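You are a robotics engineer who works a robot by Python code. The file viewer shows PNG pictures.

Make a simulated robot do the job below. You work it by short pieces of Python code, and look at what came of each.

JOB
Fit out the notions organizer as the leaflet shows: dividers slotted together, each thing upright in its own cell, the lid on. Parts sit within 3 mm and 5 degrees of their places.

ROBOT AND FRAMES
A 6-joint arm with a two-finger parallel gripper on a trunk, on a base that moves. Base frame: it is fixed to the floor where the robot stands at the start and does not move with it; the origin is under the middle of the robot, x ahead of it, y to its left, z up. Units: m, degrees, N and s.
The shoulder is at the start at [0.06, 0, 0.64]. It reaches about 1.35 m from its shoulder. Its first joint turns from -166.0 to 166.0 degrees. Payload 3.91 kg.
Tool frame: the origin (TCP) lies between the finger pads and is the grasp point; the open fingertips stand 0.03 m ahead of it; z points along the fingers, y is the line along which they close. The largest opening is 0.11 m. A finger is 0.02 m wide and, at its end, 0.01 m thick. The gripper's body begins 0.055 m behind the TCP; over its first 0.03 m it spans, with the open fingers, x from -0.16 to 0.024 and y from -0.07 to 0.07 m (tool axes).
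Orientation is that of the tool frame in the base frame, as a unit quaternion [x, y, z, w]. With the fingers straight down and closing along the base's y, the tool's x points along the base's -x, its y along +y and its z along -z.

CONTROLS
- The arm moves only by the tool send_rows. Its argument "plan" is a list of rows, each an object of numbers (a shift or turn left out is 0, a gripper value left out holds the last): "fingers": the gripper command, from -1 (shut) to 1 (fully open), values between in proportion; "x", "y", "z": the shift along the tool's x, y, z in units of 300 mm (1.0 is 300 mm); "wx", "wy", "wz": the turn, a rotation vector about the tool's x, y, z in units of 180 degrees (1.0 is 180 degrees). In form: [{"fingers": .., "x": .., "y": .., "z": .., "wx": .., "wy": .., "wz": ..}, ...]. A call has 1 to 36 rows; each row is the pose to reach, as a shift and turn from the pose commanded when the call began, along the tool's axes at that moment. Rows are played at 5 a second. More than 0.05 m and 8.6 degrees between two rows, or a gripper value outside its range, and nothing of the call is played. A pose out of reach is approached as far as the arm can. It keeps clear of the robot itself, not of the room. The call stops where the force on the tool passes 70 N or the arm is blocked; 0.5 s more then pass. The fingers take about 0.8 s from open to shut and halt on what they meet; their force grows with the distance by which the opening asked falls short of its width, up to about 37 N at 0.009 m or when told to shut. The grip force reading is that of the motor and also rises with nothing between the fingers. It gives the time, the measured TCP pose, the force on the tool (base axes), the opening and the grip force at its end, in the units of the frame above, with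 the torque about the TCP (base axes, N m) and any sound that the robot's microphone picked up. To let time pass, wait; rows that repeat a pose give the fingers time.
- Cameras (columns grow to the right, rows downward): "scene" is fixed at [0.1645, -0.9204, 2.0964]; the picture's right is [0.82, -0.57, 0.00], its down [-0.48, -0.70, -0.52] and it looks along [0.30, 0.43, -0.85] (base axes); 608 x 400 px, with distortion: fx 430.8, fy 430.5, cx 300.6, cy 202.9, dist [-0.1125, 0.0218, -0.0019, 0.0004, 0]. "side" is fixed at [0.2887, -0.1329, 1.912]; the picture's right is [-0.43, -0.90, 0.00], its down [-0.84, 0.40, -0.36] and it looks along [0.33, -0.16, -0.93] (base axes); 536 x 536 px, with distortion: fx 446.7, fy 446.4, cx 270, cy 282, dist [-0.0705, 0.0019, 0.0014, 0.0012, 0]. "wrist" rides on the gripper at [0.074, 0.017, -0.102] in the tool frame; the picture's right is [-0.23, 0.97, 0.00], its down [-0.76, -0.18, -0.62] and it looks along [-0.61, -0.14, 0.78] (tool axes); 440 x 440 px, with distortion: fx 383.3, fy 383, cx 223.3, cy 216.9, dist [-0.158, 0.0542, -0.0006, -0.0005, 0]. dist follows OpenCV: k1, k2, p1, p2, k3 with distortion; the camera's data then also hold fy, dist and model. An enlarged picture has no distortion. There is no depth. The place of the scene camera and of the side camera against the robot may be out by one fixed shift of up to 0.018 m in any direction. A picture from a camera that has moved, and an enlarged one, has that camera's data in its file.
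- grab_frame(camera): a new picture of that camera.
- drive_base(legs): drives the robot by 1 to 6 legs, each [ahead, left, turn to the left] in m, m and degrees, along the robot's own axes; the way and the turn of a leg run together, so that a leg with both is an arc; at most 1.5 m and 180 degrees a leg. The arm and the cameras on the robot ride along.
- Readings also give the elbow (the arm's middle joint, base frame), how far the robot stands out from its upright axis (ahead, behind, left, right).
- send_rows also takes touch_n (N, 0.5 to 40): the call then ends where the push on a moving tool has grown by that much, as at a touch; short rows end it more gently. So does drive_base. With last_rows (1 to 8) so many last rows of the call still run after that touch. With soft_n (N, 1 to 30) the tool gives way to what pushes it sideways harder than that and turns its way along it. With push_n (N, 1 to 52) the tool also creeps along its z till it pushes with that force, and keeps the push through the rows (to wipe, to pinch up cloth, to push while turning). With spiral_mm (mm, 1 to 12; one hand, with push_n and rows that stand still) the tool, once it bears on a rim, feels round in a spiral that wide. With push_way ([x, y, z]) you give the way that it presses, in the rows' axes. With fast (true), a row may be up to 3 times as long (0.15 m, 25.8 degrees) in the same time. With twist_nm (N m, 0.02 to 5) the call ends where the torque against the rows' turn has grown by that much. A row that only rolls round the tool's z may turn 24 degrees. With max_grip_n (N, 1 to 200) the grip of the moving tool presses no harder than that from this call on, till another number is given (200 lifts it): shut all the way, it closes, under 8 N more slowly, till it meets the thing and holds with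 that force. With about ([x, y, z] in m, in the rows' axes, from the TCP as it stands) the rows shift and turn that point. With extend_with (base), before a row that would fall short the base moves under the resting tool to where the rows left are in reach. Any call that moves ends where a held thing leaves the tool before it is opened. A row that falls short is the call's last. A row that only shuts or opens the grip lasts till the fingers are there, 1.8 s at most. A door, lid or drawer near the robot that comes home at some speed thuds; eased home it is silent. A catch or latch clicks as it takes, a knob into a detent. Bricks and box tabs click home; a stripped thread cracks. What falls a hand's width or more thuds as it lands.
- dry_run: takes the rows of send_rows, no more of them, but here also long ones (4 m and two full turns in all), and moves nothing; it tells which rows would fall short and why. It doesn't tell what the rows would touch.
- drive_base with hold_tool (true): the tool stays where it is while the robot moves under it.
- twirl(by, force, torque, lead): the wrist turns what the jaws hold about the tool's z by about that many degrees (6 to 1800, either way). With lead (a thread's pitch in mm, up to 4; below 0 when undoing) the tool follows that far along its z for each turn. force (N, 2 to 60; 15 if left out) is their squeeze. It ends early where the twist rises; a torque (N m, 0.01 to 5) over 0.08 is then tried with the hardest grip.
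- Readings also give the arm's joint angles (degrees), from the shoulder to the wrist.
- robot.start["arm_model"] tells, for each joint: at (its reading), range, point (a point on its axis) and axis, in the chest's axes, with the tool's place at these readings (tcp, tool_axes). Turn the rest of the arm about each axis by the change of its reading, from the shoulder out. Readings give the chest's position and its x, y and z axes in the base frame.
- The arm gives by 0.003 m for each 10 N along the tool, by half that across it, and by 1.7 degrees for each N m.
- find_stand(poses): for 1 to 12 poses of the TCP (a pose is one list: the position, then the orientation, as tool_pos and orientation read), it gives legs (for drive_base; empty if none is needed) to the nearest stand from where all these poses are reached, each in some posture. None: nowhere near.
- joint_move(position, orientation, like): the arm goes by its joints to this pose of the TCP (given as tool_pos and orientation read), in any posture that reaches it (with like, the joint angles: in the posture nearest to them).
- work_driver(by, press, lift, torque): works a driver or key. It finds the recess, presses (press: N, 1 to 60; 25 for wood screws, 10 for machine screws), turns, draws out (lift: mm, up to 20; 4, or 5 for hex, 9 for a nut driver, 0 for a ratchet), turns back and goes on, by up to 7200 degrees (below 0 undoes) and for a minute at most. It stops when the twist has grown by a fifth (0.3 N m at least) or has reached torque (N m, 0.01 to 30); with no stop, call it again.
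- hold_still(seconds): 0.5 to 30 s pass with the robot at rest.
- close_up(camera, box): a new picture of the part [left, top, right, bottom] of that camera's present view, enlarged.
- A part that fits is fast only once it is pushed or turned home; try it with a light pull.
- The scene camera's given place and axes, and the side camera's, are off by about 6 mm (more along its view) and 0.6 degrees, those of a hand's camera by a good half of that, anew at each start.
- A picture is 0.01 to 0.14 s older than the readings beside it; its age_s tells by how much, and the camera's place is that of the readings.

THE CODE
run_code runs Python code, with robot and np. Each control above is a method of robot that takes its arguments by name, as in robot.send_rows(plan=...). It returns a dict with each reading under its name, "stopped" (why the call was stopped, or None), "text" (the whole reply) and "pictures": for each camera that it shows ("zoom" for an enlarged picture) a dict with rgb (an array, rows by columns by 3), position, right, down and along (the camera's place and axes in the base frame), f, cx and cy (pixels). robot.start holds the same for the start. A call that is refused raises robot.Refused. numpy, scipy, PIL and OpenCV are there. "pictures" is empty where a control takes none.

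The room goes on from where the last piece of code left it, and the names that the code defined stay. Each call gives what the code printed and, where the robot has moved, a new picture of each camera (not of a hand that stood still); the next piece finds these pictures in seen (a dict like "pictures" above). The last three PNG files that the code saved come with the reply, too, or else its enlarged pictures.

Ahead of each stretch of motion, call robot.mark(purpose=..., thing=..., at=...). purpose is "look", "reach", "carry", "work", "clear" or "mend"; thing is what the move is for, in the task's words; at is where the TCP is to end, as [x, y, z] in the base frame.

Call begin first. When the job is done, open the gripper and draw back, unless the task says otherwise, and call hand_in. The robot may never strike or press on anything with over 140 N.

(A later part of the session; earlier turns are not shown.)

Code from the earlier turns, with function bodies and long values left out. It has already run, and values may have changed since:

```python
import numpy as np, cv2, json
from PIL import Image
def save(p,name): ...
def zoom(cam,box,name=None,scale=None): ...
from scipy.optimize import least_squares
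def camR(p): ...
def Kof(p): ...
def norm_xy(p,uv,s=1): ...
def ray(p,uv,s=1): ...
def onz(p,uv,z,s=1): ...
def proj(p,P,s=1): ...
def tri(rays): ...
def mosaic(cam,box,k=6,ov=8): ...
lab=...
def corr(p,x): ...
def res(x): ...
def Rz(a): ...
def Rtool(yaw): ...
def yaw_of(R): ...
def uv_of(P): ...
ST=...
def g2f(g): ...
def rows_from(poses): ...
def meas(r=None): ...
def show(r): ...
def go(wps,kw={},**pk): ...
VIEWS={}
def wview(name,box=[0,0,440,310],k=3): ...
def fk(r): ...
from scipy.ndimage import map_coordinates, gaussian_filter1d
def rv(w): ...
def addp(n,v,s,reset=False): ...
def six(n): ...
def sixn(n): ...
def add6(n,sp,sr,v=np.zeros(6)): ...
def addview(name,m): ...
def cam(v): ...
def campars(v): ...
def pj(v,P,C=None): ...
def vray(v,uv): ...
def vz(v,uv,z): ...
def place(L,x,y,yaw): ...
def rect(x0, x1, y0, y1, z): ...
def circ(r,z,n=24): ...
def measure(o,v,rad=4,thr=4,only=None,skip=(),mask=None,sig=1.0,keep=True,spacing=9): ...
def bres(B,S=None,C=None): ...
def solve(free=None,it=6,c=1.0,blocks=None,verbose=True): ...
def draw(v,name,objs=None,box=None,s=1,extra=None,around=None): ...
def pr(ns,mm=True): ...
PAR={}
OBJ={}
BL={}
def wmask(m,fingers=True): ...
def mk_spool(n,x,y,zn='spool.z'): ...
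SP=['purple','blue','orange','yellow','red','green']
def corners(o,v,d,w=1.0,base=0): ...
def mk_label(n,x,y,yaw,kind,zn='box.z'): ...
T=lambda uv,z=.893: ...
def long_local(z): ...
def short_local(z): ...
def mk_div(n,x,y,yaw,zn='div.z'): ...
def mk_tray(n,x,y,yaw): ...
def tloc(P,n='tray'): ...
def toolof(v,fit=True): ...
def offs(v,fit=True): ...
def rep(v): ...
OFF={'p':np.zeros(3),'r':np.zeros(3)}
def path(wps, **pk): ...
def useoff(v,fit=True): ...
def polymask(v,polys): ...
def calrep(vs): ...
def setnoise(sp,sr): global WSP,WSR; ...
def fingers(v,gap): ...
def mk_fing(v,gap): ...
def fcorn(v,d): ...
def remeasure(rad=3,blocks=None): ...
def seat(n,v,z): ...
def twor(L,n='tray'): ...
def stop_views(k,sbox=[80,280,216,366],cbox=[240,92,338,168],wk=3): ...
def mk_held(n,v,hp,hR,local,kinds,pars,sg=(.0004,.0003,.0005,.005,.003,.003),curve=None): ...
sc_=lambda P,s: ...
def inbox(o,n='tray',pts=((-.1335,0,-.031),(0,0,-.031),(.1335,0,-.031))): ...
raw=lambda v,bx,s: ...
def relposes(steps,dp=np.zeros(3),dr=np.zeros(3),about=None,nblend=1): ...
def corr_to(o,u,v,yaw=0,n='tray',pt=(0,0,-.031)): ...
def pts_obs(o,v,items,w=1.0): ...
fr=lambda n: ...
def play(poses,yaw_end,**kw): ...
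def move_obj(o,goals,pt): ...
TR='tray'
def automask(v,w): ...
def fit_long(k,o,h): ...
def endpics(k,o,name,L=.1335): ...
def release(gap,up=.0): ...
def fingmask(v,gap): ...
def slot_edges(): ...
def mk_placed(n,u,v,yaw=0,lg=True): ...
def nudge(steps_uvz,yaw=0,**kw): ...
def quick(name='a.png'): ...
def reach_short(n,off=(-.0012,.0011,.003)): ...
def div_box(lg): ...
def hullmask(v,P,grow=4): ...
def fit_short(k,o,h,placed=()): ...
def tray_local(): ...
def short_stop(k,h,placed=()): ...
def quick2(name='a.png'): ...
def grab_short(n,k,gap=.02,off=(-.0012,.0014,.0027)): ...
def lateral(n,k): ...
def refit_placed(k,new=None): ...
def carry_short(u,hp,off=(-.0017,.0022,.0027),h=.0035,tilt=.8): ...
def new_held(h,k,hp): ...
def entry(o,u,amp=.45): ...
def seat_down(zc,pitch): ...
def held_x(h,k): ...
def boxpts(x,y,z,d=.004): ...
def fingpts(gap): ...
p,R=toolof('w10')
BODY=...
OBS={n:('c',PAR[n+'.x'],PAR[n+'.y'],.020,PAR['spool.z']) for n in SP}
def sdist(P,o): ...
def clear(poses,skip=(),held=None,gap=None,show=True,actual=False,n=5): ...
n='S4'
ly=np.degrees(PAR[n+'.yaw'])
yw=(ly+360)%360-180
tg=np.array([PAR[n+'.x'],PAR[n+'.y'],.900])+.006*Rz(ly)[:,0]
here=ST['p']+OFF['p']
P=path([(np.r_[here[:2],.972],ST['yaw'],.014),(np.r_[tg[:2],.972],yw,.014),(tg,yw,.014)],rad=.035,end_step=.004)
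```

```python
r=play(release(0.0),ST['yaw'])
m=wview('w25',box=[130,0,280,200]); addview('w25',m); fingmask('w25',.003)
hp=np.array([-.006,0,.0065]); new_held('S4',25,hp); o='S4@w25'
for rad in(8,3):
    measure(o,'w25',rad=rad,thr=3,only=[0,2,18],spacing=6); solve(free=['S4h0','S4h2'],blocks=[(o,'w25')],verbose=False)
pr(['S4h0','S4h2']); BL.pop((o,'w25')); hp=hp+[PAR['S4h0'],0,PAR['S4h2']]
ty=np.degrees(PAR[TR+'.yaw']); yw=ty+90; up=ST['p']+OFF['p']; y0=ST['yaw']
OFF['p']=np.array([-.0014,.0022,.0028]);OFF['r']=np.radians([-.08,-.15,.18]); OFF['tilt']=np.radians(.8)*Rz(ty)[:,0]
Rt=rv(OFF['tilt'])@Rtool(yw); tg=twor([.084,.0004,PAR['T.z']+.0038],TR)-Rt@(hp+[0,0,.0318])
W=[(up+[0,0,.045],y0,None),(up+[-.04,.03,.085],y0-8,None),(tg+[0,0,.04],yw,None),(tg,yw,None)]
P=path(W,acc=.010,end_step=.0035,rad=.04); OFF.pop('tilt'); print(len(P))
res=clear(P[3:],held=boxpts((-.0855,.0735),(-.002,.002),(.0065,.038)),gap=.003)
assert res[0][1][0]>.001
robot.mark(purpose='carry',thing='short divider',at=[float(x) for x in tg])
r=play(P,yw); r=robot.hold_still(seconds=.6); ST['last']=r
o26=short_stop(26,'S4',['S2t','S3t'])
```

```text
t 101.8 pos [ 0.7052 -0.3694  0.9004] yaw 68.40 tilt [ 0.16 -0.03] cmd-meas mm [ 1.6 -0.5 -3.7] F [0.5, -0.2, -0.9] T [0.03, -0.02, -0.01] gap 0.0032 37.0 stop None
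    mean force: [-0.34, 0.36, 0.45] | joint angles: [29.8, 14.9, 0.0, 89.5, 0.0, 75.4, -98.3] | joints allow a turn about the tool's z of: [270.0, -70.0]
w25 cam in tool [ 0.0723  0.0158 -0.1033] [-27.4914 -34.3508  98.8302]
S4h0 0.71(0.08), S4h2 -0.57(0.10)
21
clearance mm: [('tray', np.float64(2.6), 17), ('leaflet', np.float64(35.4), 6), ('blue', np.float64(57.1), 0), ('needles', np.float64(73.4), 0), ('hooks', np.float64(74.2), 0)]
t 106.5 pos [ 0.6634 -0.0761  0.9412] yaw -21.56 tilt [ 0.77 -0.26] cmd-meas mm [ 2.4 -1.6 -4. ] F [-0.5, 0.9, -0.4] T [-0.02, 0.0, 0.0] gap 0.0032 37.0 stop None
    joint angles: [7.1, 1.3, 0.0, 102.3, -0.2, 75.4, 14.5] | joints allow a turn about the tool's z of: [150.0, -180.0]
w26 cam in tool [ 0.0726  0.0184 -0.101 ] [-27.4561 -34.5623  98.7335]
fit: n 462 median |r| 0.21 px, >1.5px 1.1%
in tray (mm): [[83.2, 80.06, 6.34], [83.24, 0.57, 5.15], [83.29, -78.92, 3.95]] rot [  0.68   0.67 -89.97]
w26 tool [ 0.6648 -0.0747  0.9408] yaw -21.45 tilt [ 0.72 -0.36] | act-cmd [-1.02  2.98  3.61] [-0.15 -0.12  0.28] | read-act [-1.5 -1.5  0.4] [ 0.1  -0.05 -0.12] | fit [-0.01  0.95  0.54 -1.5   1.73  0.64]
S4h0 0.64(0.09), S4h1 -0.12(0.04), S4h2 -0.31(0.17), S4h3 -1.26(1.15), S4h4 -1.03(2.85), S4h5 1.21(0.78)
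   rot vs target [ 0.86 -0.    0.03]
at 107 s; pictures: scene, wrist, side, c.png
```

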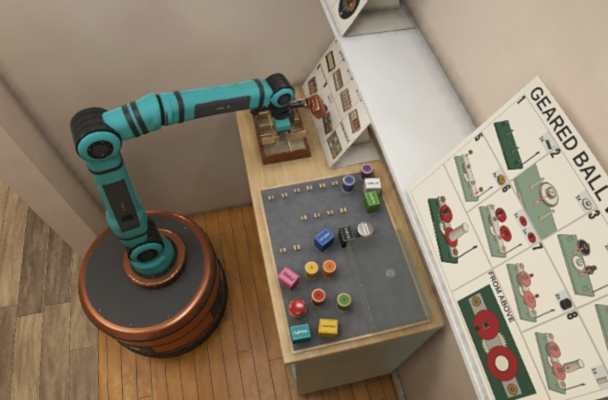

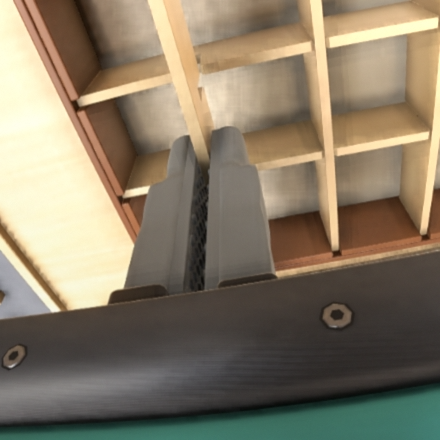

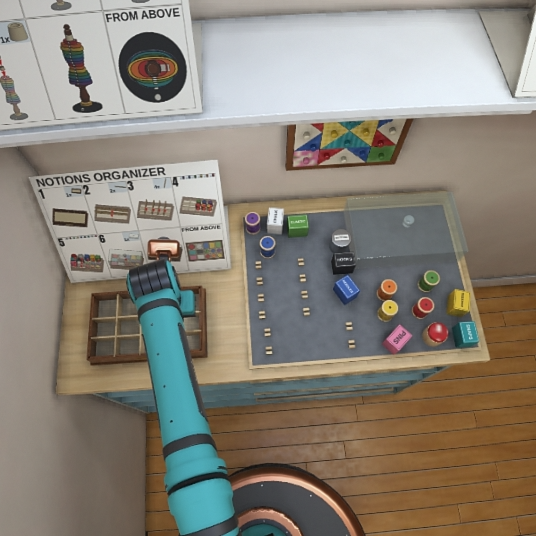

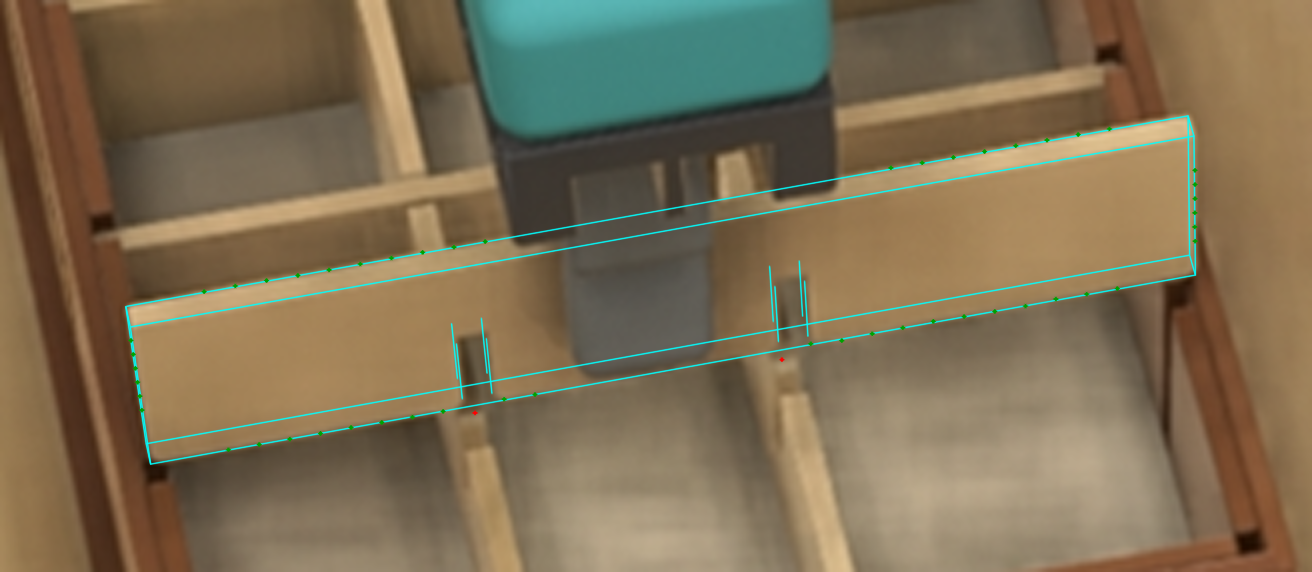

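```python
r,zc,pitch=entry(o26,.084-.00035,amp=.5); print(zc,pitch); quick2()
```

```text
du dv dyaw zf zb 0.4052203962632319 -0.5780604294490094 -0.029982709940369993 3.153650342325731 5.5389006055981405
t 109.7 pos [ 0.662  -0.0758  0.932 ] yaw -21.56 tilt [ 0.63 -0.35] cmd-meas mm [ 3.2 -2.  -4.3] F [0.1, -0.9, 0.9] T [-0.06, 0.04, 0.0] gap 0.0032 37.5 stop None
    joint angles: [7.0, 1.3, 0.0, 103.2, -0.3, 74.5, 14.6] | joints allow a turn about the tool's z of: [150.0, -180.0]
-5.192625131636205 0.8595268752702989
at 110 s; pictures: scene, wrist, side, a.png
```

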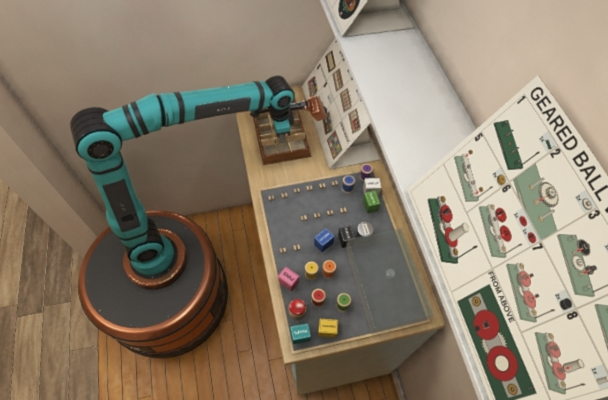

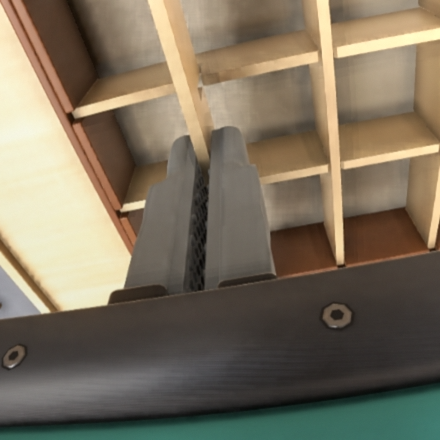

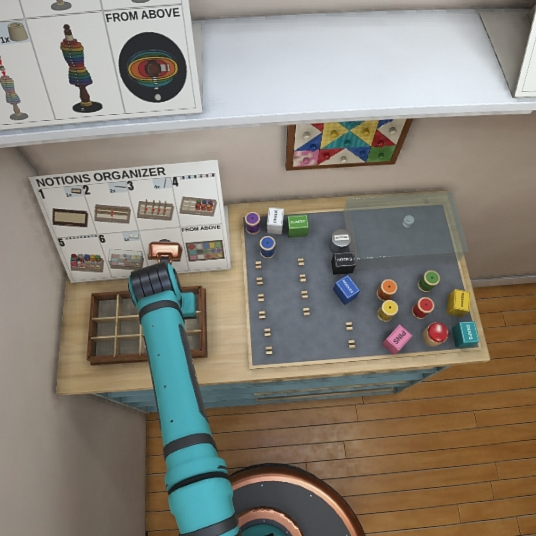

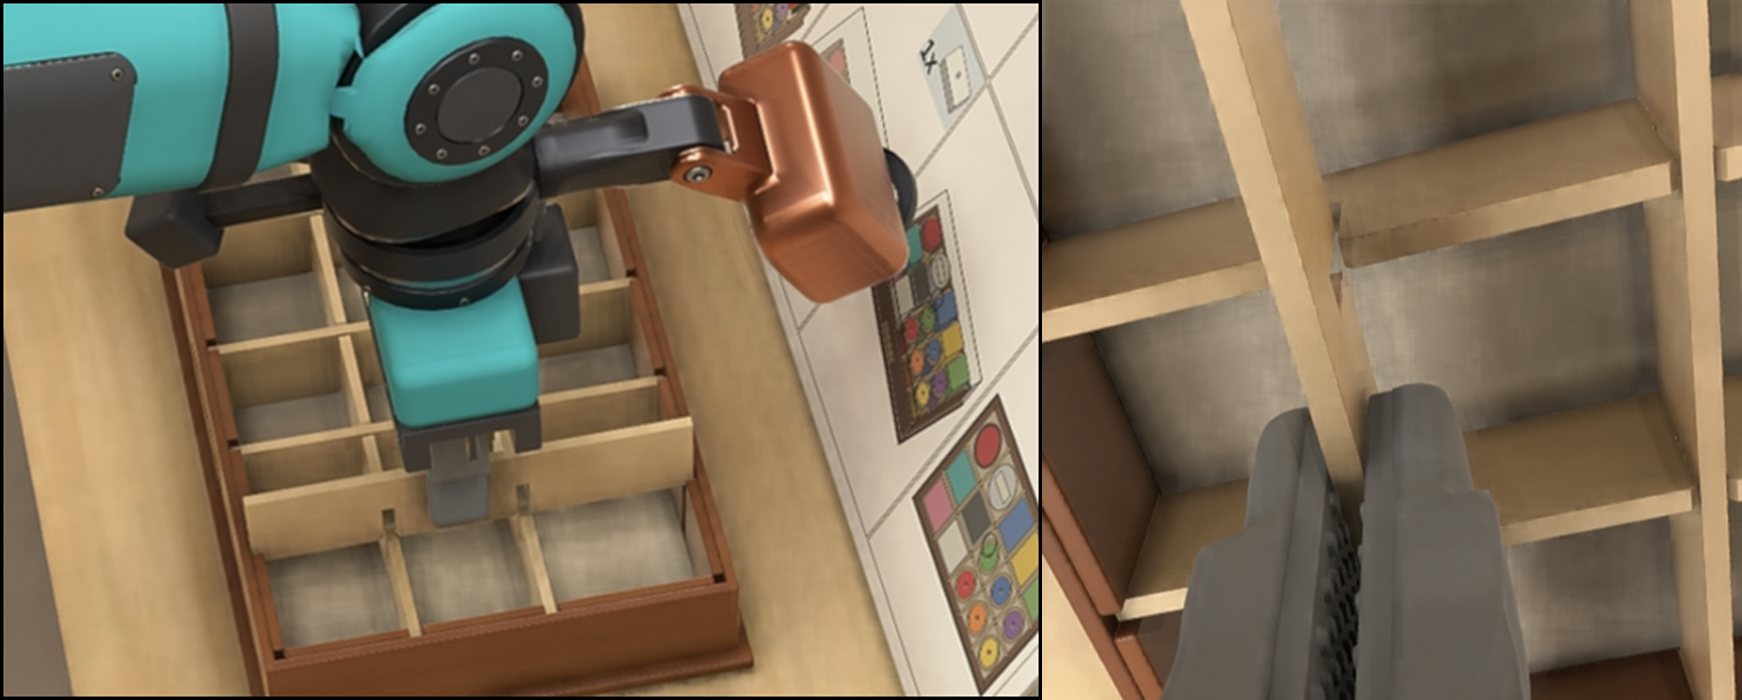

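```python
r=seat_down(zc,pitch); quick2()
```

```text
t 112.7 pos [ 0.6636 -0.0762  0.8994] yaw -21.43 tilt [0. 0.] cmd-meas mm [ 2.  -1.8 -4. ] F [0.5, -1.8, 4.7] T [0.04, 0.14, -0.05] gap 0.0032 36.9 stop None
    joint angles: [7.2, 2.3, 0.0, 105.5, 0.0, 72.1, 14.4] | joints allow a turn about the tool's z of: [150.0, -180.0]
at 113 s; pictures: scene, wrist, side, a.png
```

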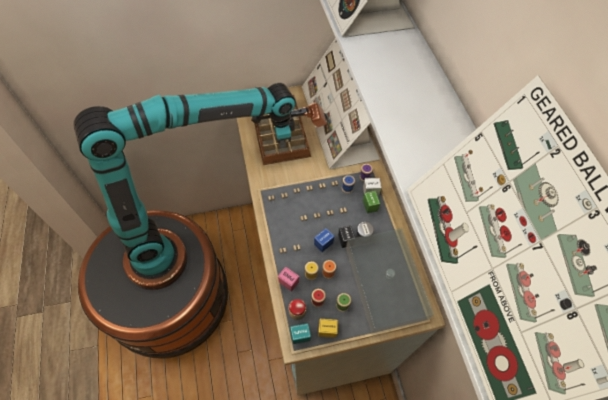

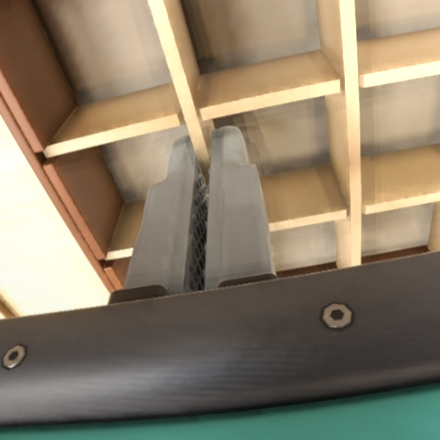

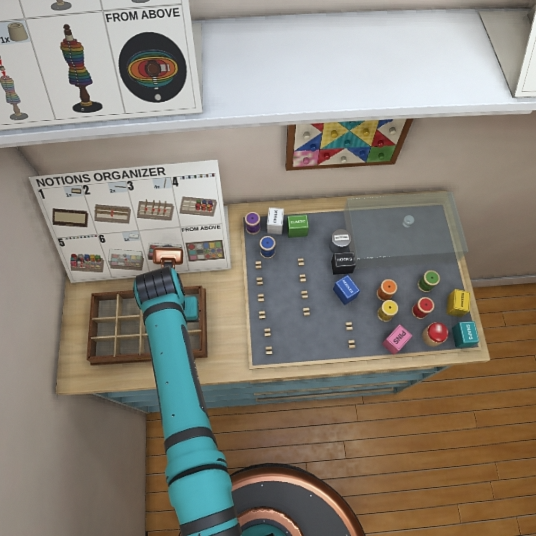

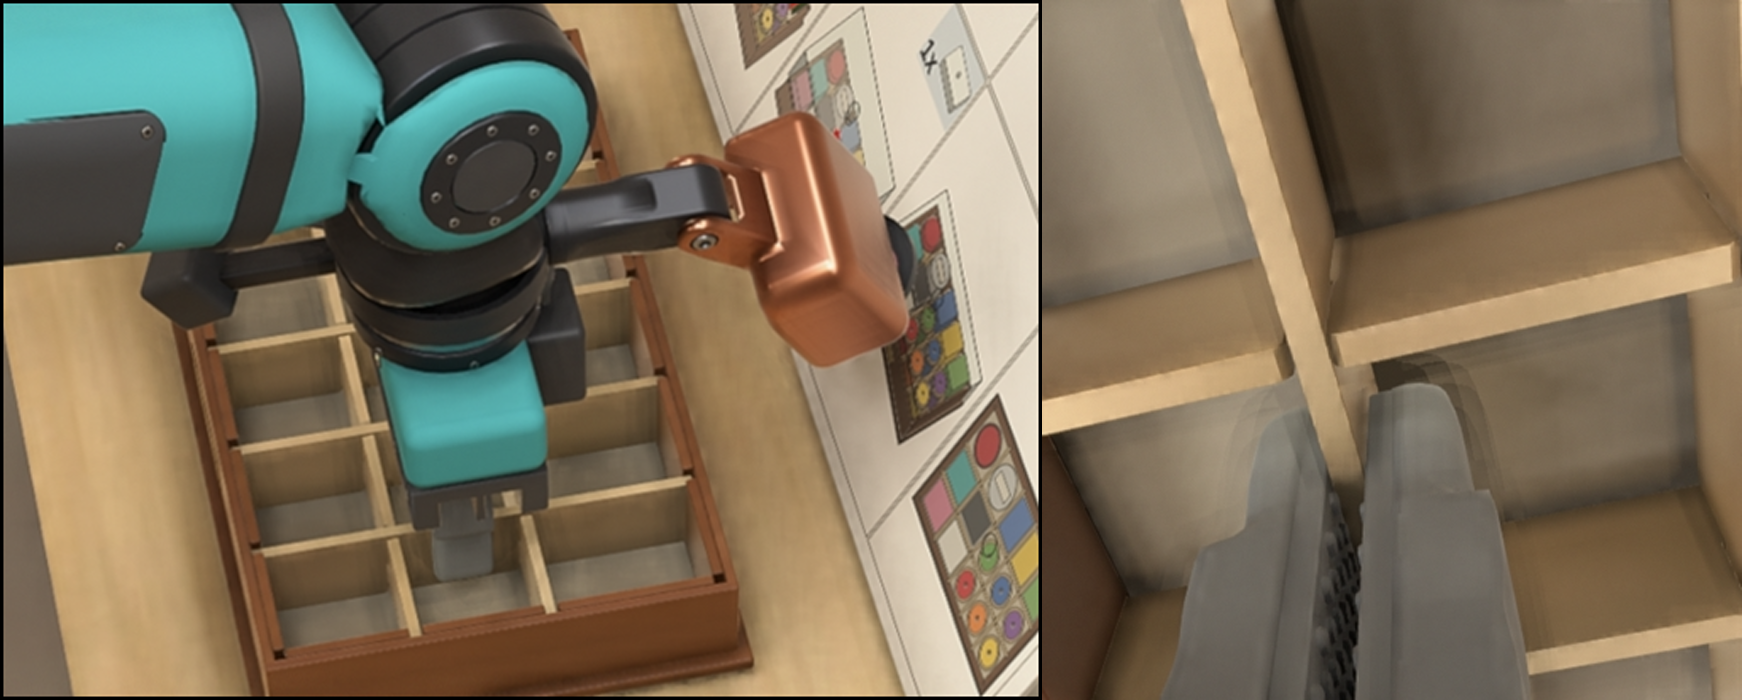

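```python
def radial(v,c,z,r0,r1,angs):
    out=[]; im=VIEWS[v]['rgb'].astype(np.float32)
    for a in np.radians(angs):
        rr=np.arange(r0,r1,.0001); U=pj(v,np.stack([c[0]+rr*np.cos(a),c[1]+rr*np.sin(a),0*rr+z],1)).astype(np.float32)
        p=cv2.remap(im,U[None,:,0],U[None,:,1],cv2.INTER_CUBIC)[0]; g=np.linalg.norm(gaussian_filter1d(p,3,axis=0,order=1),axis=1); out.append(rr[np.argmax(g)]*1e3)
    return np.round(out,1)
pr(['spool.z','box.z','mat.z','T.zf','T.z','spool.r','lab.w','lab.h'])
for n in('green','orange','red'): print(n,radial('s0',(PAR[n+'.x'],PAR[n+'.y']),PAR['spool.z'],.0172,.023,[-100,-60,-20,20]),radial('c0',(PAR[n+'.x'],PAR[n+'.y']),PAR['spool.z'],.0172,.023,[-30,20,60,130]))
for n,v in(('needles','w1'),('snaps','w0'),('pins','w0'),('needles','s0'),('pins','s0')):
    y=np.degrees(PAR[n+'.yaw']); c=(PAR[n+'.x'],PAR[n+'.y']); print(n,v,radial(v,c,PAR['box.z'],.0238,.029,[y,y+180]),radial(v,c,PAR['box.z'],.0176,.023,[y+90,y-90]))
# finger thickness from the hand camera
p,R=toolof('w2')
for uv in((805,431),(836,424),(880,422),(905,455),(922,528),(963,533)):
    o,d=vray('w2',uv); o=R.T@(o-p); d=R.T@d; print(uv,((o+d*(.0097-o[0])/d[0])*1e3).round(1))
a=raw('s0',(1560,290,1760,490),3);b=raw('c0',(740,810,940,1010),3);c=raw('s0',(2130,850,2330,1050),3);d=raw('c0',(325,1270,525,1470),3)
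Image.fromarray(np.vstack([np.hstack([a,b]),np.hstack([c,d])])).save('a.png'); Image.fromarray(raw('w0',(620,500,850,900),3)).save('b.png')
```

```text
spool.z 917.03(0.53), box.z 912.72(0.53), mat.z 862.94(0.55), T.zf 862.78(0.52), T.z 898.54(0.52), spool.r 15.82(0.01), lab.w 45.56(0.05), lab.h 33.20(0.04)
green [18.8 18.9 18.8 19.3] [19.2 19.1 19.3 19.2]
orange [18.9 18.8 19.  19.2] [19.2 19.1 19.  19.4]
red [18.9 18.9 19.1 19.3] [19.1 19.1 19.1 19.5]
needles w1 [25.4 24.8] [18.9 19.3]
snaps w0 [25.7 24.7] [18.9 19.3]
pins w0 [25.3 25.1] [20.3 18.7]
needles s0 [25.3 24.8] [18.4 19.5]
pins s0 [25.5 24.9] [19.4 19.8]
(805, 431) [ 9.7 15.  24.9]
(836, 424) [ 9.7 18.7 24.9]
(880, 422) [ 9.7 23.6 22.9]
(905, 455) [ 9.7 25.3 13.7]
(922, 528) [ 9.7 25.1 -2. ]
(963, 533) [ 9.7 28.7 -4.5]
at 113 s; pictures: a.png, b.png
```

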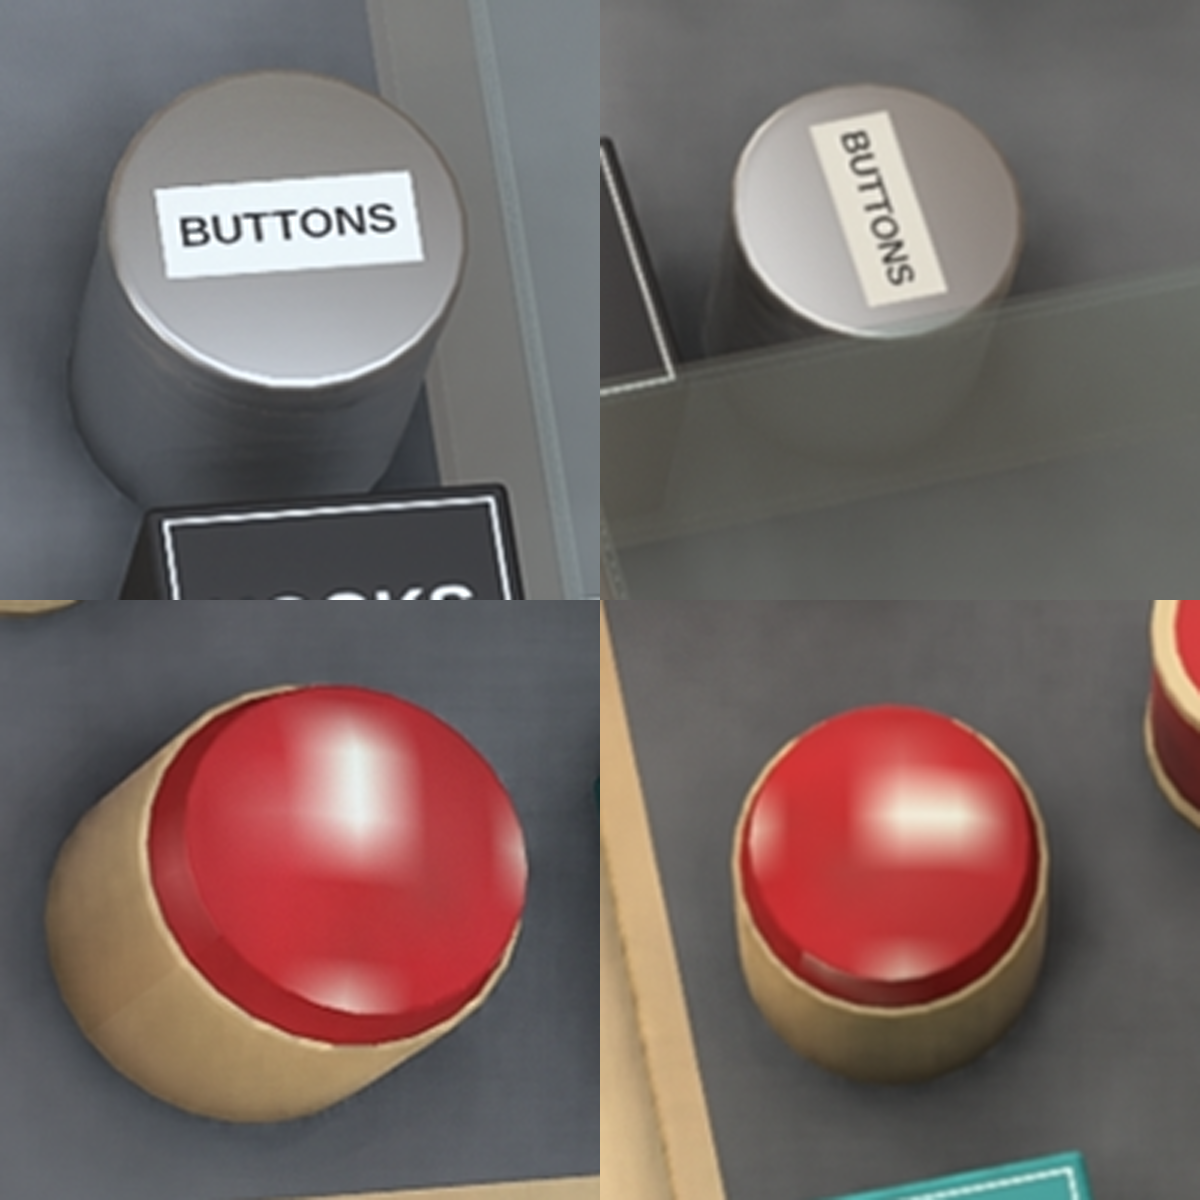

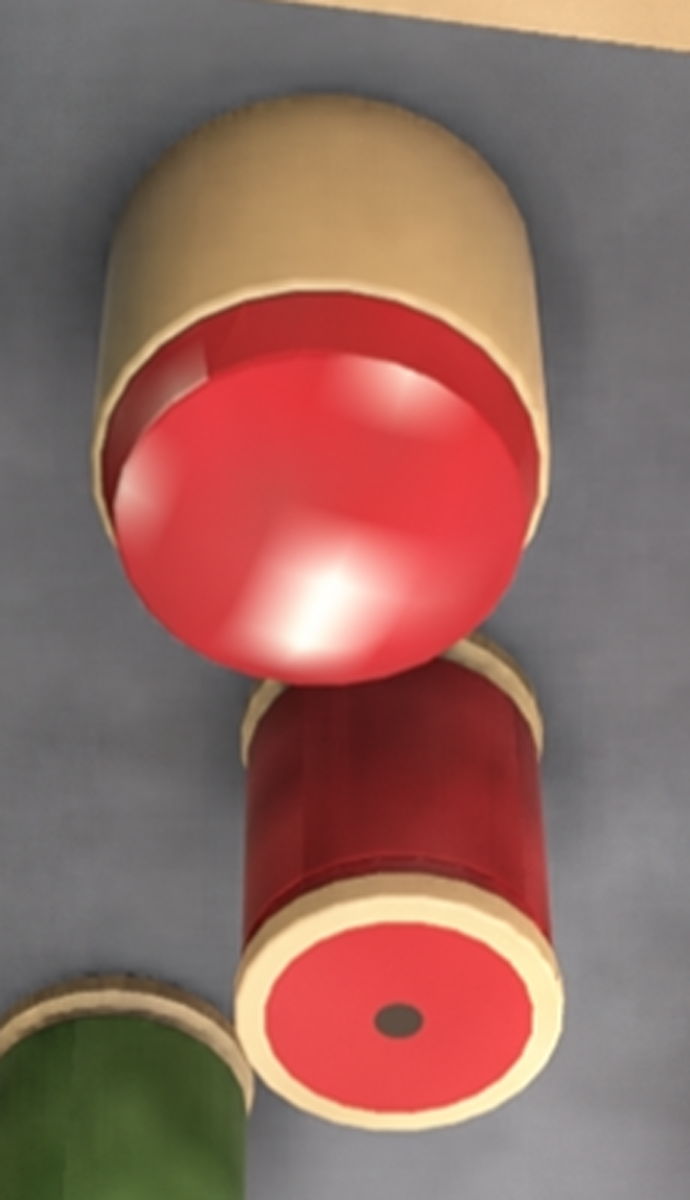

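```python
def fitcirc(obs,c0,r0,z0):
    def f(x):
        return np.concatenate([[ (np.hypot(*(vz(v,uv,x[3])[:2]-x[:2]))-x[2])*1e3 for uv in U] for v,U in obs.items()])
    s=least_squares(f,[*c0,r0,z0],x_scale=.001); print(s.x,'h %.1f'%((s.x[3]-PAR['mat.z'])*1e3),'rms %.2f'%np.sqrt(np.mean(s.fun**2))); return s.x
A=lambda P,o,q=(0,0):[((x-q[0]+.5)/3-.5+o[0],(y-q[1]+.5)/3-.5+o[1]) for x,y in P]
red=fitcirc({'s0':A([(187,820),(250,962),(370,1013),(526,870),(440,714),(330,687),(230,722)],(2130,850),(0,600)),'c0':A([(749,840),(803,950),(890,981),(1027,840),(890,705),(800,736),(980,735)],(325,1270),(600,600)),'w0':A([(114,510),(207,380),(320,350),(528,520),(320,685),(180,636),(460,640)],(620,500))},(.3715,-.6152),.021,.915)
wood=fitcirc({'s0':A([(141,840),(215,990),(350,1051),(215,712)],(2130,850),(0,600)),'c0':A([(732,860),(790,975),(890,1011),(1049,860),(990,975)],(325,1270),(600,600)),'w0':A([(92,460),(320,278),(550,470),(170,330),(470,325)],(620,500))},(.3715,-.6152),.025,.905)
addp('tin.x',.6864,.02,True);addp('tin.y',-.527,.02,True);addp('tin.yaw',PAR['tray.yaw'],.2,True);addp('tin.z',.915,.01);addp('tin.w',.036,.004);addp('tin.h',.014,.003)
def mk_tin(n,zn='tin.z'):
    OBJ[n]=dict(fn=lambda:place(rect(-PAR['tin.w']/2,PAR['tin.w']/2,-PAR['tin.h']/2,PAR['tin.h']/2,PAR[zn]),PAR[n+'.x'],PAR[n+'.y'],PAR[n+'.yaw']),kinds=[1]*4,pars=[n+'.x',n+'.y',n+'.yaw',zn,'tin.w','tin.h'])
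mk_tin('tin')
for rad in(5,3,2):
    for v in('s0','c0'): measure('tin',v,rad=rad,spacing=5)
    solve(free=OBJ['tin']['pars'],verbose=False)
pr(OBJ['tin']['pars']); print(radial('s0',(PAR['tin.x'],PAR['tin.y']),PAR['tin.z'],.022,.028,[-100,-60,-20,20]))
OBS['tin']=('c',PAR['tin.x'],PAR['tin.y'],.0252,PAR['tin.z']); OBS['cushion']=('c',wood[0],wood[1],.0252,red[3])
for n in SP: OBS[n]=('c',PAR[n+'.x'],PAR[n+'.y'],.0192,PAR['spool.z'])
for n in lab: OBS[n]=('b',PAR[n+'.x'],PAR[n+'.y'],PAR[n+'.yaw'],.0252,.0192,PAR['box.z'])
for n,o in OBS.items(): print(n,(tloc([o[1],o[2],o[-1]])*1e3).round(1),'' if o[0]=='c' else round(np.degrees(o[3]-PAR['tray.yaw']),1))
```

```text
[ 0.3712 -0.6148  0.022   0.9119] h 48.9 rms 0.25
[ 0.3712 -0.6148  0.0247  0.903 ] h 40.0 rms 0.39
tin.x 686.54(0.11), tin.y -526.93(0.07), tin.yaw -111.31(0.50), tin.z 914.88(0.20), tin.w 36.08(0.14), tin.h 14.07(0.14)
[24.1 24.  24.2 23.9]
purple [273.9 252.1 917. ] 
blue [307.6 178.8 917. ] 
orange [593.5  39.2 917. ] 
yellow [586.5 -13.8 917. ] 
red [674.5 -13.5 917. ] 
green [703.2  54.9 917. ] 
snaps [765.9 -86.9 912.7] 268.9
pins [597.2 -86.6 912.7] 220.9
beeswax [767.3  -7.1 912.7] 253.3
needles [493.5  48.4 912.7] -61.4
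hooks [496.  121.  912.7] 0.2
elastic [390.6 235.6 912.7] 0.1
chalk [333.9 255.8 912.7] 79.8
tin [495.8 180.9 914.9] 
cushion [693.3 -80.1 911.9] 
lid [665.6 201.8 927. ] 0.0
knob [665.3 201.7 953. ] 
tray [ -0.    0.  898.5] 0.0
at 113 s; pictures: none, as the robot has not moved
```

```python
addview('sX',mosaic('side',[170,100,330,240],4)); addview('sY',mosaic('side',[190,0,536,60],2)); addview('cX',mosaic('scene',[320,0,460,180],4))
draw('sX','a.png',objs=[],s=1.6); draw('sY','b.png',objs=[],s=1.6); draw('cX','c.png',objs=[],s=1.6)
```

```text
at 113 s; pictures: a.png, b.png, c.png
```

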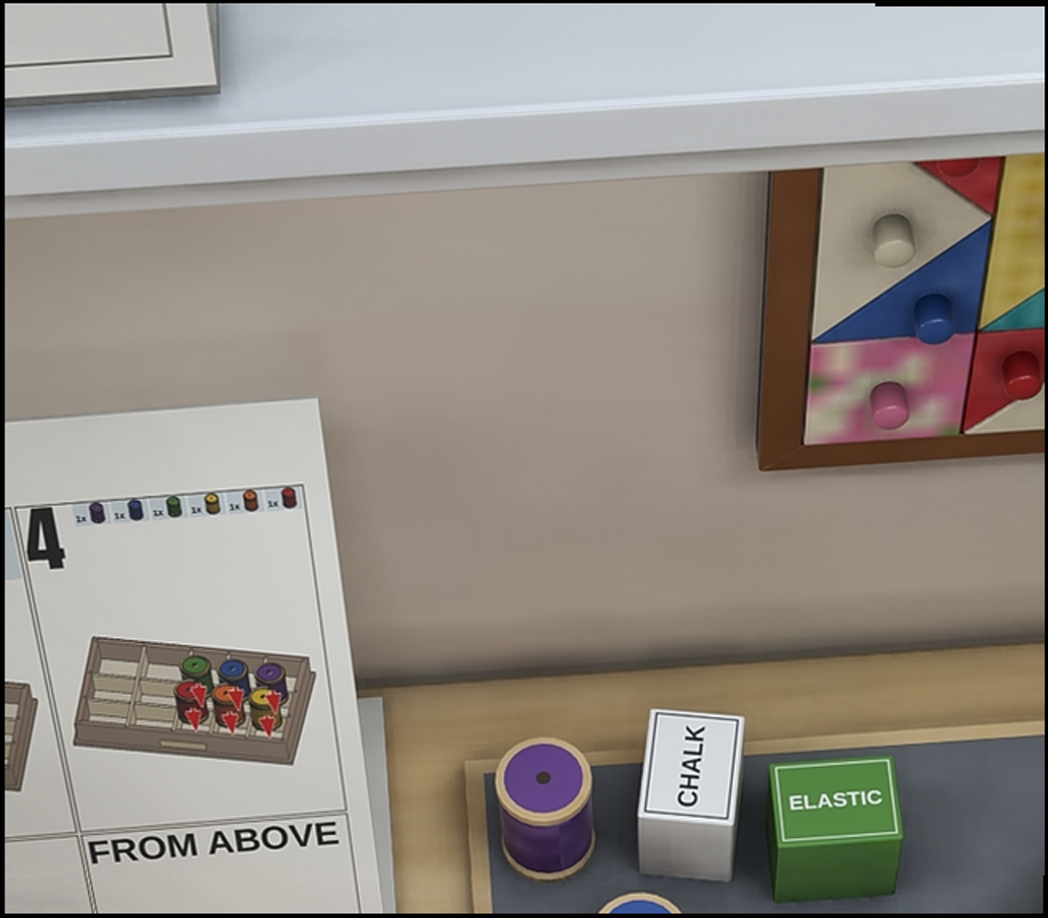

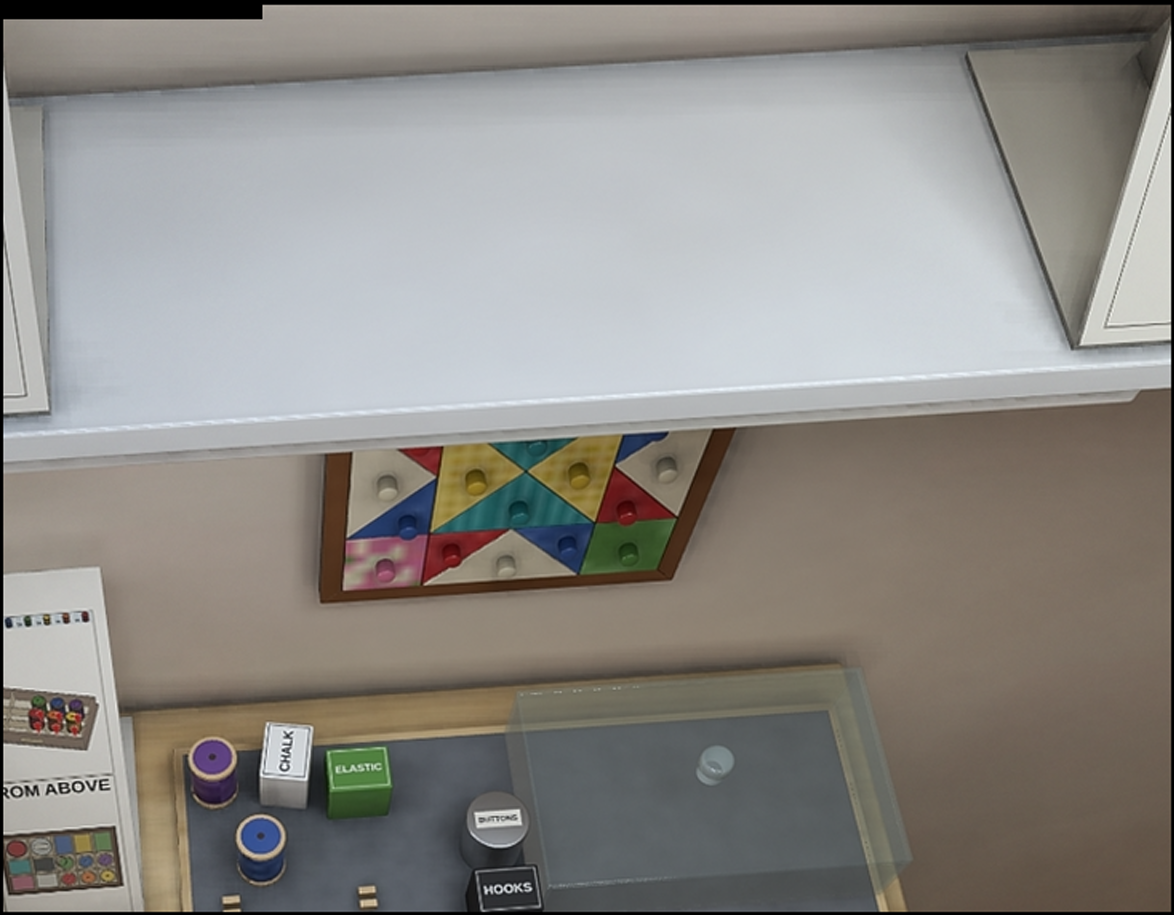

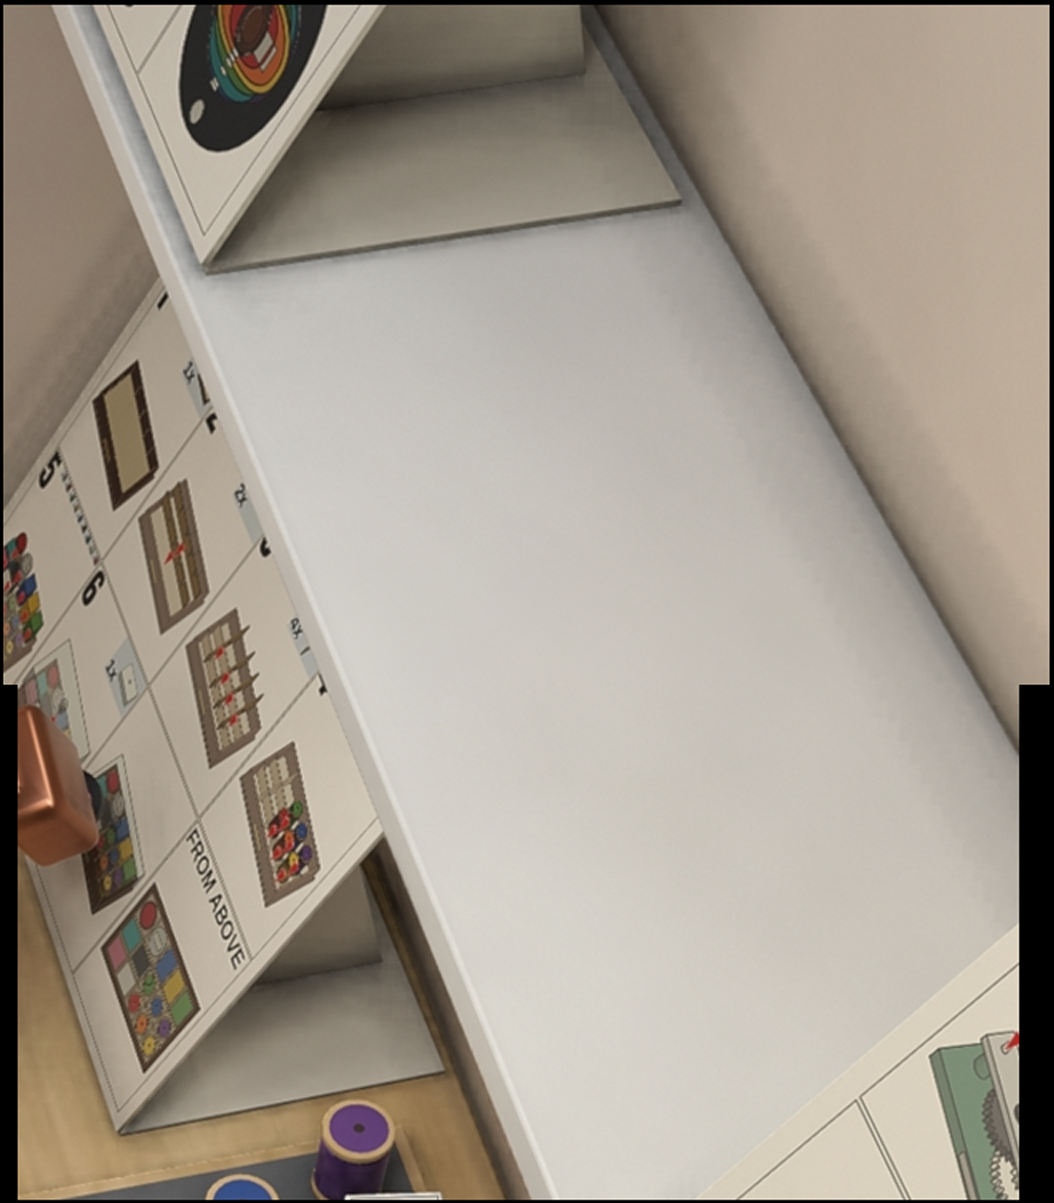

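```python
def onplane(v,uv,f):
    o,d=vray(v,np.array(uv)/1.6); from scipy.optimize import brentq
    t=brentq(lambda t:f(tloc(o+t*d)),.2,3); return tloc(o+t*d)
P,e=tri([vray('sX',(219/1.6,93/1.6)),vray('cX',(207/1.6,272/1.6))]); print('poster corner',tloc(P),e); zs=P[2]-.002
P,e=tri([vray('sY',(44/1.6,108/1.6)),vray('cX',(682/1.6,202/1.6))]); print('poster base back',tloc(P),e)
print('shelf back',onplane('sY',(500,72),lambda q:q[2]-zs),onplane('cX',(850,455),lambda q:q[2]-zs))
vf=onplane('sX',(600,103),lambda q:q[2]-zs); print('shelf front',vf,'lower edge',onplane('sX',(600,160),lambda q:q[1]-vf[1]),'lamp',onplane('sX',(600,181),lambda q:q[1]-vf[1]-.03))
print('leaflet top',onplane('sX',(318,399),lambda q:q[1]-.139-.55*(q[2]-.861)))
print('leaflet base back',onplane('sX',(383,698),lambda q:q[2]-.861),onplane('cX',(446,1072),lambda q:q[2]-.861))
for vv in(.34,.325): print('frame',onplane('sY',(321,602),lambda q:q[1]-vv),onplane('sY',(672,579),lambda q:q[1]-vv))
# the hand camera's box, from stop 7 and 23
p,R=toolof('w7')
for uv in((80,128),(125,35),(215,183)): print('cam s7',[(R.T@(vz('s7',np.array(uv)/1.7,p[2]+h)-p)).round(3).tolist() for h in(.10,.125)])
p,R=toolof('w23')
for uv in((133,213),(192,259),(243,236),(150,183)):
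    o,d=vray('c23',np.array(uv)/2); o=R.T@(o-p); d=R.T@d; print('cam c23',[(o+d*(y-o[1])/d[1]).round(3).tolist() for y in(0,.017,.034)])
for uv in((940,305),(1044,258),(1056,190),(826,40),(870,240),(660,345),(610,475),(657,60),(385,190),(613,200)):
    o,d=vray('c23',np.array(uv)/2); o=R.T@(o-p); d=R.T@d; print('c23',uv,[(o+d*(y-o[1])/d[1]).round(3).tolist() for y in(-.03,0)])
```

```text
poster corner [0.2158 0.1407 1.4251] [0.0002 0.0002]
poster base back [0.2163 0.3303 1.4259] [0.0001 0.0001]
shelf back [0.4434 0.3414 1.4231] [0.3604 0.3418 1.4231]
shelf front [0.2999 0.133  1.4231] lower edge [0.2995 0.133  1.405 ] lamp [0.3006 0.163  1.3634]
leaflet top [0.2082 0.2843 1.1252]
leaflet base back [0.2075 0.3279 0.861 ] [0.2105 0.3302 0.861 ]
frame [0.367  0.34   0.9917] [0.6426 0.34   0.9924]
frame [0.365  0.325  1.0128] [0.6344 0.325  1.0135]
cam s7 [[0.108, 0.026, -0.091], [0.099, 0.016, -0.117]]
cam s7 [[0.1, 0.047, -0.091], [0.092, 0.036, -0.117]]
cam s7 [[0.078, 0.011, -0.094], [0.071, 0.002, -0.119]]
cam c23 [[0.098, 0.0, -0.135], [0.097, 0.017, -0.118], [0.097, 0.034, -0.1]]
cam c23 [[0.084, 0.0, -0.114], [0.083, 0.017, -0.096], [0.082, 0.034, -0.079]]
cam c23 [[0.069, 0.0, -0.119], [0.068, 0.017, -0.102], [0.067, 0.034, -0.084]]
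cam c23 [[0.092, 0.0, -0.145], [0.091, 0.017, -0.128], [0.091, 0.034, -0.111]]
c23 (940, 305) [[-0.122, -0.03, -0.077], [-0.13, 0.0, -0.044]]
c23 (1044, 258) [[-0.152, -0.03, -0.089], [-0.161, 0.0, -0.056]]
c23 (1056, 190) [[-0.155, -0.03, -0.115], [-0.163, 0.0, -0.083]]
c23 (826, 40) [[-0.09, -0.03, -0.186], [-0.096, 0.0, -0.156]]
c23 (870, 240) [[-0.102, -0.03, -0.108], [-0.109, 0.0, -0.076]]
c23 (660, 345) [[-0.041, -0.03, -0.08], [-0.046, 0.0, -0.047]]
c23 (610, 475) [[-0.025, -0.03, -0.03], [-0.029, 0.0, 0.004]]
c23 (657, 60) [[-0.044, -0.03, -0.188], [-0.049, 0.0, -0.159]]
c23 (385, 190) [[0.031, -0.03, -0.158], [0.028, 0.0, -0.128]]
c23 (613, 200) [[-0.03, -0.03, -0.14], [-0.035, 0.0, -0.109]]
at 113 s; pictures: none, as the robot has not moved
```

```python
def cylpts(r,z0,z1,n=24,dz=.01): return np.array([(r*np.cos(a),r*np.sin(a),z) for z in np.arange(z0,z1+1e-9,dz) for a in np.arange(n)*2*np.pi/n])
BODY=np.concatenate([boxpts((-.166,-.105),(-.03,.055),(-.15,-.055),.008),boxpts((-.11,0),(-.012,.03),(-.17,-.10),.01),boxpts((-.026,.025),(-.07,.07),(-.115,-.055),.007),boxpts((-.047,-.02),(-.03,.03),(-.115,-.055),.01),boxpts((.062,.108),(0,.045),(-.137,-.085),.008),boxpts((.03,.07),(0,.03),(-.15,-.11),.01),cylpts(.04,-.17,-.11)])
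HOUS=np.array([(.048*np.cos(a),y,.048*np.sin(a)) for y in np.linspace(-.05,.05,9) for a in np.arange(20)*np.pi/10]+[(x,.05*np.cos(a),.05*np.sin(a)-x*.2) for x in(-.05,-.1,-.15) for a in np.arange(12)*np.pi/6])
def fingpts(gap):
    F=np.concatenate([boxpts((-.0102,.0102),(gap/2,gap/2+.0112),(-.002,.025),.002),boxpts((-.011,.011),(gap/2,gap/2+.018),(-.055,-.002),.004)]); return np.concatenate([F,F*[1,-1,1]])
def pos3(*a): 
    a=np.array(a); return (np.sqrt((np.maximum(a,0)**2).sum(0))+np.minimum(a.max(0),0)).min()
def clear(poses,skip=(),held=None,gap=None,show=True,actual=False,n=5,obs=None):
    best={}; g=ST['gap'] if gap is None else gap; obs=OBS if obs is None else obs; cache={}
    for i,(p,R,gg) in enumerate(poses):
        g=g if gg is None else gg; p=p+(0 if actual else OFF['p']); key=round(g,4)
        if key not in cache: cache[key]=np.concatenate([BODY,fingpts(g)]+([held] if held is not None else []))
        wc=p-R[:,2]*.205; P=np.concatenate([p+cache[key]@R.T,wc+HOUS@Rz(np.degrees(np.arctan2(wc[1],wc[0]-.06))).T]); Q=tloc(P); u,v,z=Q.T
        d={'leaflet':pos3((.139+.55*(z-.861)-v)*.876,u-.210,z-1.128),'left wall':u.min()+.219,'back wall':.341-v.max(),'shelf':pos3(.13-v,1.36-z),'board':pos3(.36-u,u-.645,.303-v,.985-z)}
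        low=P[P[:,2]<1.0]
        for k,o in obs.items():
            if k not in skip and len(low): d[k]=sdist(low,o).min()
        for k,x in d.items():
            if k not in best or x<best[k][0]: best[k]=(float(x),i)
    res=sorted(best.items(),key=lambda t:t[1][0])
    if show: print('clearance mm:',[(k,round(v*1e3,1),i) for k,(v,i) in res[:n]])
    return res
TY=np.degrees(PAR['tray.yaw'])+90   # base yaw of heading 0 (nose to the back)
def j6_of(p,yaw): return -(yaw-np.degrees(np.arctan2(p[1],p[0]-.06)))
def scan(p,gap,ths,skip,obs=None,up=(0,.02,.05,.08)):
    out=[]
    for th in ths:
        if abs(j6_of(p,th+TY))>166: continue
        res=clear([(np.array(p)+[0,0,h],Rtool(th+TY),gap) for h in up],skip=skip,show=False,actual=True,obs=obs); out.append((round(th),round(res[0][1][0]*1e3,1),res[0][0]))
    return out
for n in SP:
    o=OBS[n]; print(n,[x for x in scan([o[1],o[2],.9277],.046,range(-180,181,15),[n]) if x[1]>2])
```

```text
purple []
blue [(-165, 29.9, 'leaflet'), (-150, 25.3, 'chalk'), (-135, 21.2, 'leaflet'), (-120, 4.0, 'leaflet'), (-75, 19.8, 'leaflet'), (105, 19.9, 'chalk'), (120, 23.7, 'chalk'), (135, 23.1, 'purple'), (150, 27.1, 'leaflet')]
orange [(-180, 26.5, 'yellow'), (-165, 20.1, 'yellow'), (-150, 13.0, 'yellow'), (-135, 4.6, 'yellow'), (-60, 4.6, 'yellow'), (-45, 13.0, 'yellow'), (-30, 20.1, 'yellow'), (-15, 26.5, 'yellow'), (0, 26.5, 'yellow'), (15, 20.1, 'yellow'), (30, 13.0, 'yellow'), (45, 4.6, 'yellow'), (120, 4.6, 'yellow'), (135, 13.0, 'yellow')]
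yellow [(-180, 26.5, 'orange'), (-165, 20.1, 'orange'), (-150, 13.0, 'orange'), (-135, 4.6, 'orange'), (-60, 4.6, 'orange'), (-45, 10.4, 'pins'), (-30, 17.5, 'pins'), (-15, 25.8, 'pins'), (0, 26.5, 'orange'), (15, 20.1, 'orange'), (30, 13.0, 'orange'), (45, 4.6, 'orange'), (120, 4.6, 'orange')]
red [(-180, 30.5, 'yellow'), (-165, 29.2, 'yellow'), (-150, 23.0, 'green'), (-135, 18.3, 'green'), (-120, 16.7, 'cushion'), (-105, 10.5, 'cushion'), (-90, 8.4, 'cushion'), (-75, 9.8, 'cushion'), (-60, 8.4, 'cushion'), (-45, 10.1, 'cushion'), (-30, 15.9, 'cushion'), (-15, 24.1, 'cushion'), (0, 30.5, 'yellow'), (15, 29.2, 'yellow'), (30, 23.0, 'green'), (45, 18.3, 'green'), (60, 16.7, 'cushion'), (75, 10.5, 'cushion'), (90, 8.4, 'cushion'), (105, 9.8, 'cushion'), (120, 8.4, 'cushion')]
green [(-180, 29.1, 'beeswax'), (-165, 30.5, 'red'), (-150, 23.0, 'red'), (-135, 18.3, 'red'), (-120, 18.4, 'red'), (-105, 17.7, 'lid'), (-90, 18.4, 'red'), (-75, 17.7, 'lid'), (-60, 19.1, 'lid'), (-45, 23.3, 'lid'), (-30, 27.1, 'beeswax'), (-15, 26.0, 'beeswax'), (0, 29.1, 'beeswax'), (15, 29.7, 'knob'), (30, 23.0, 'red'), (45, 18.3, 'red'), (60, 18.4, 'red'), (75, 17.7, 'lid'), (90, 18.4, 'red'), (105, 17.7, 'lid'), (120, 19.1, 'lid')]
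at 113 s; pictures: none, as the robot has not moved
```

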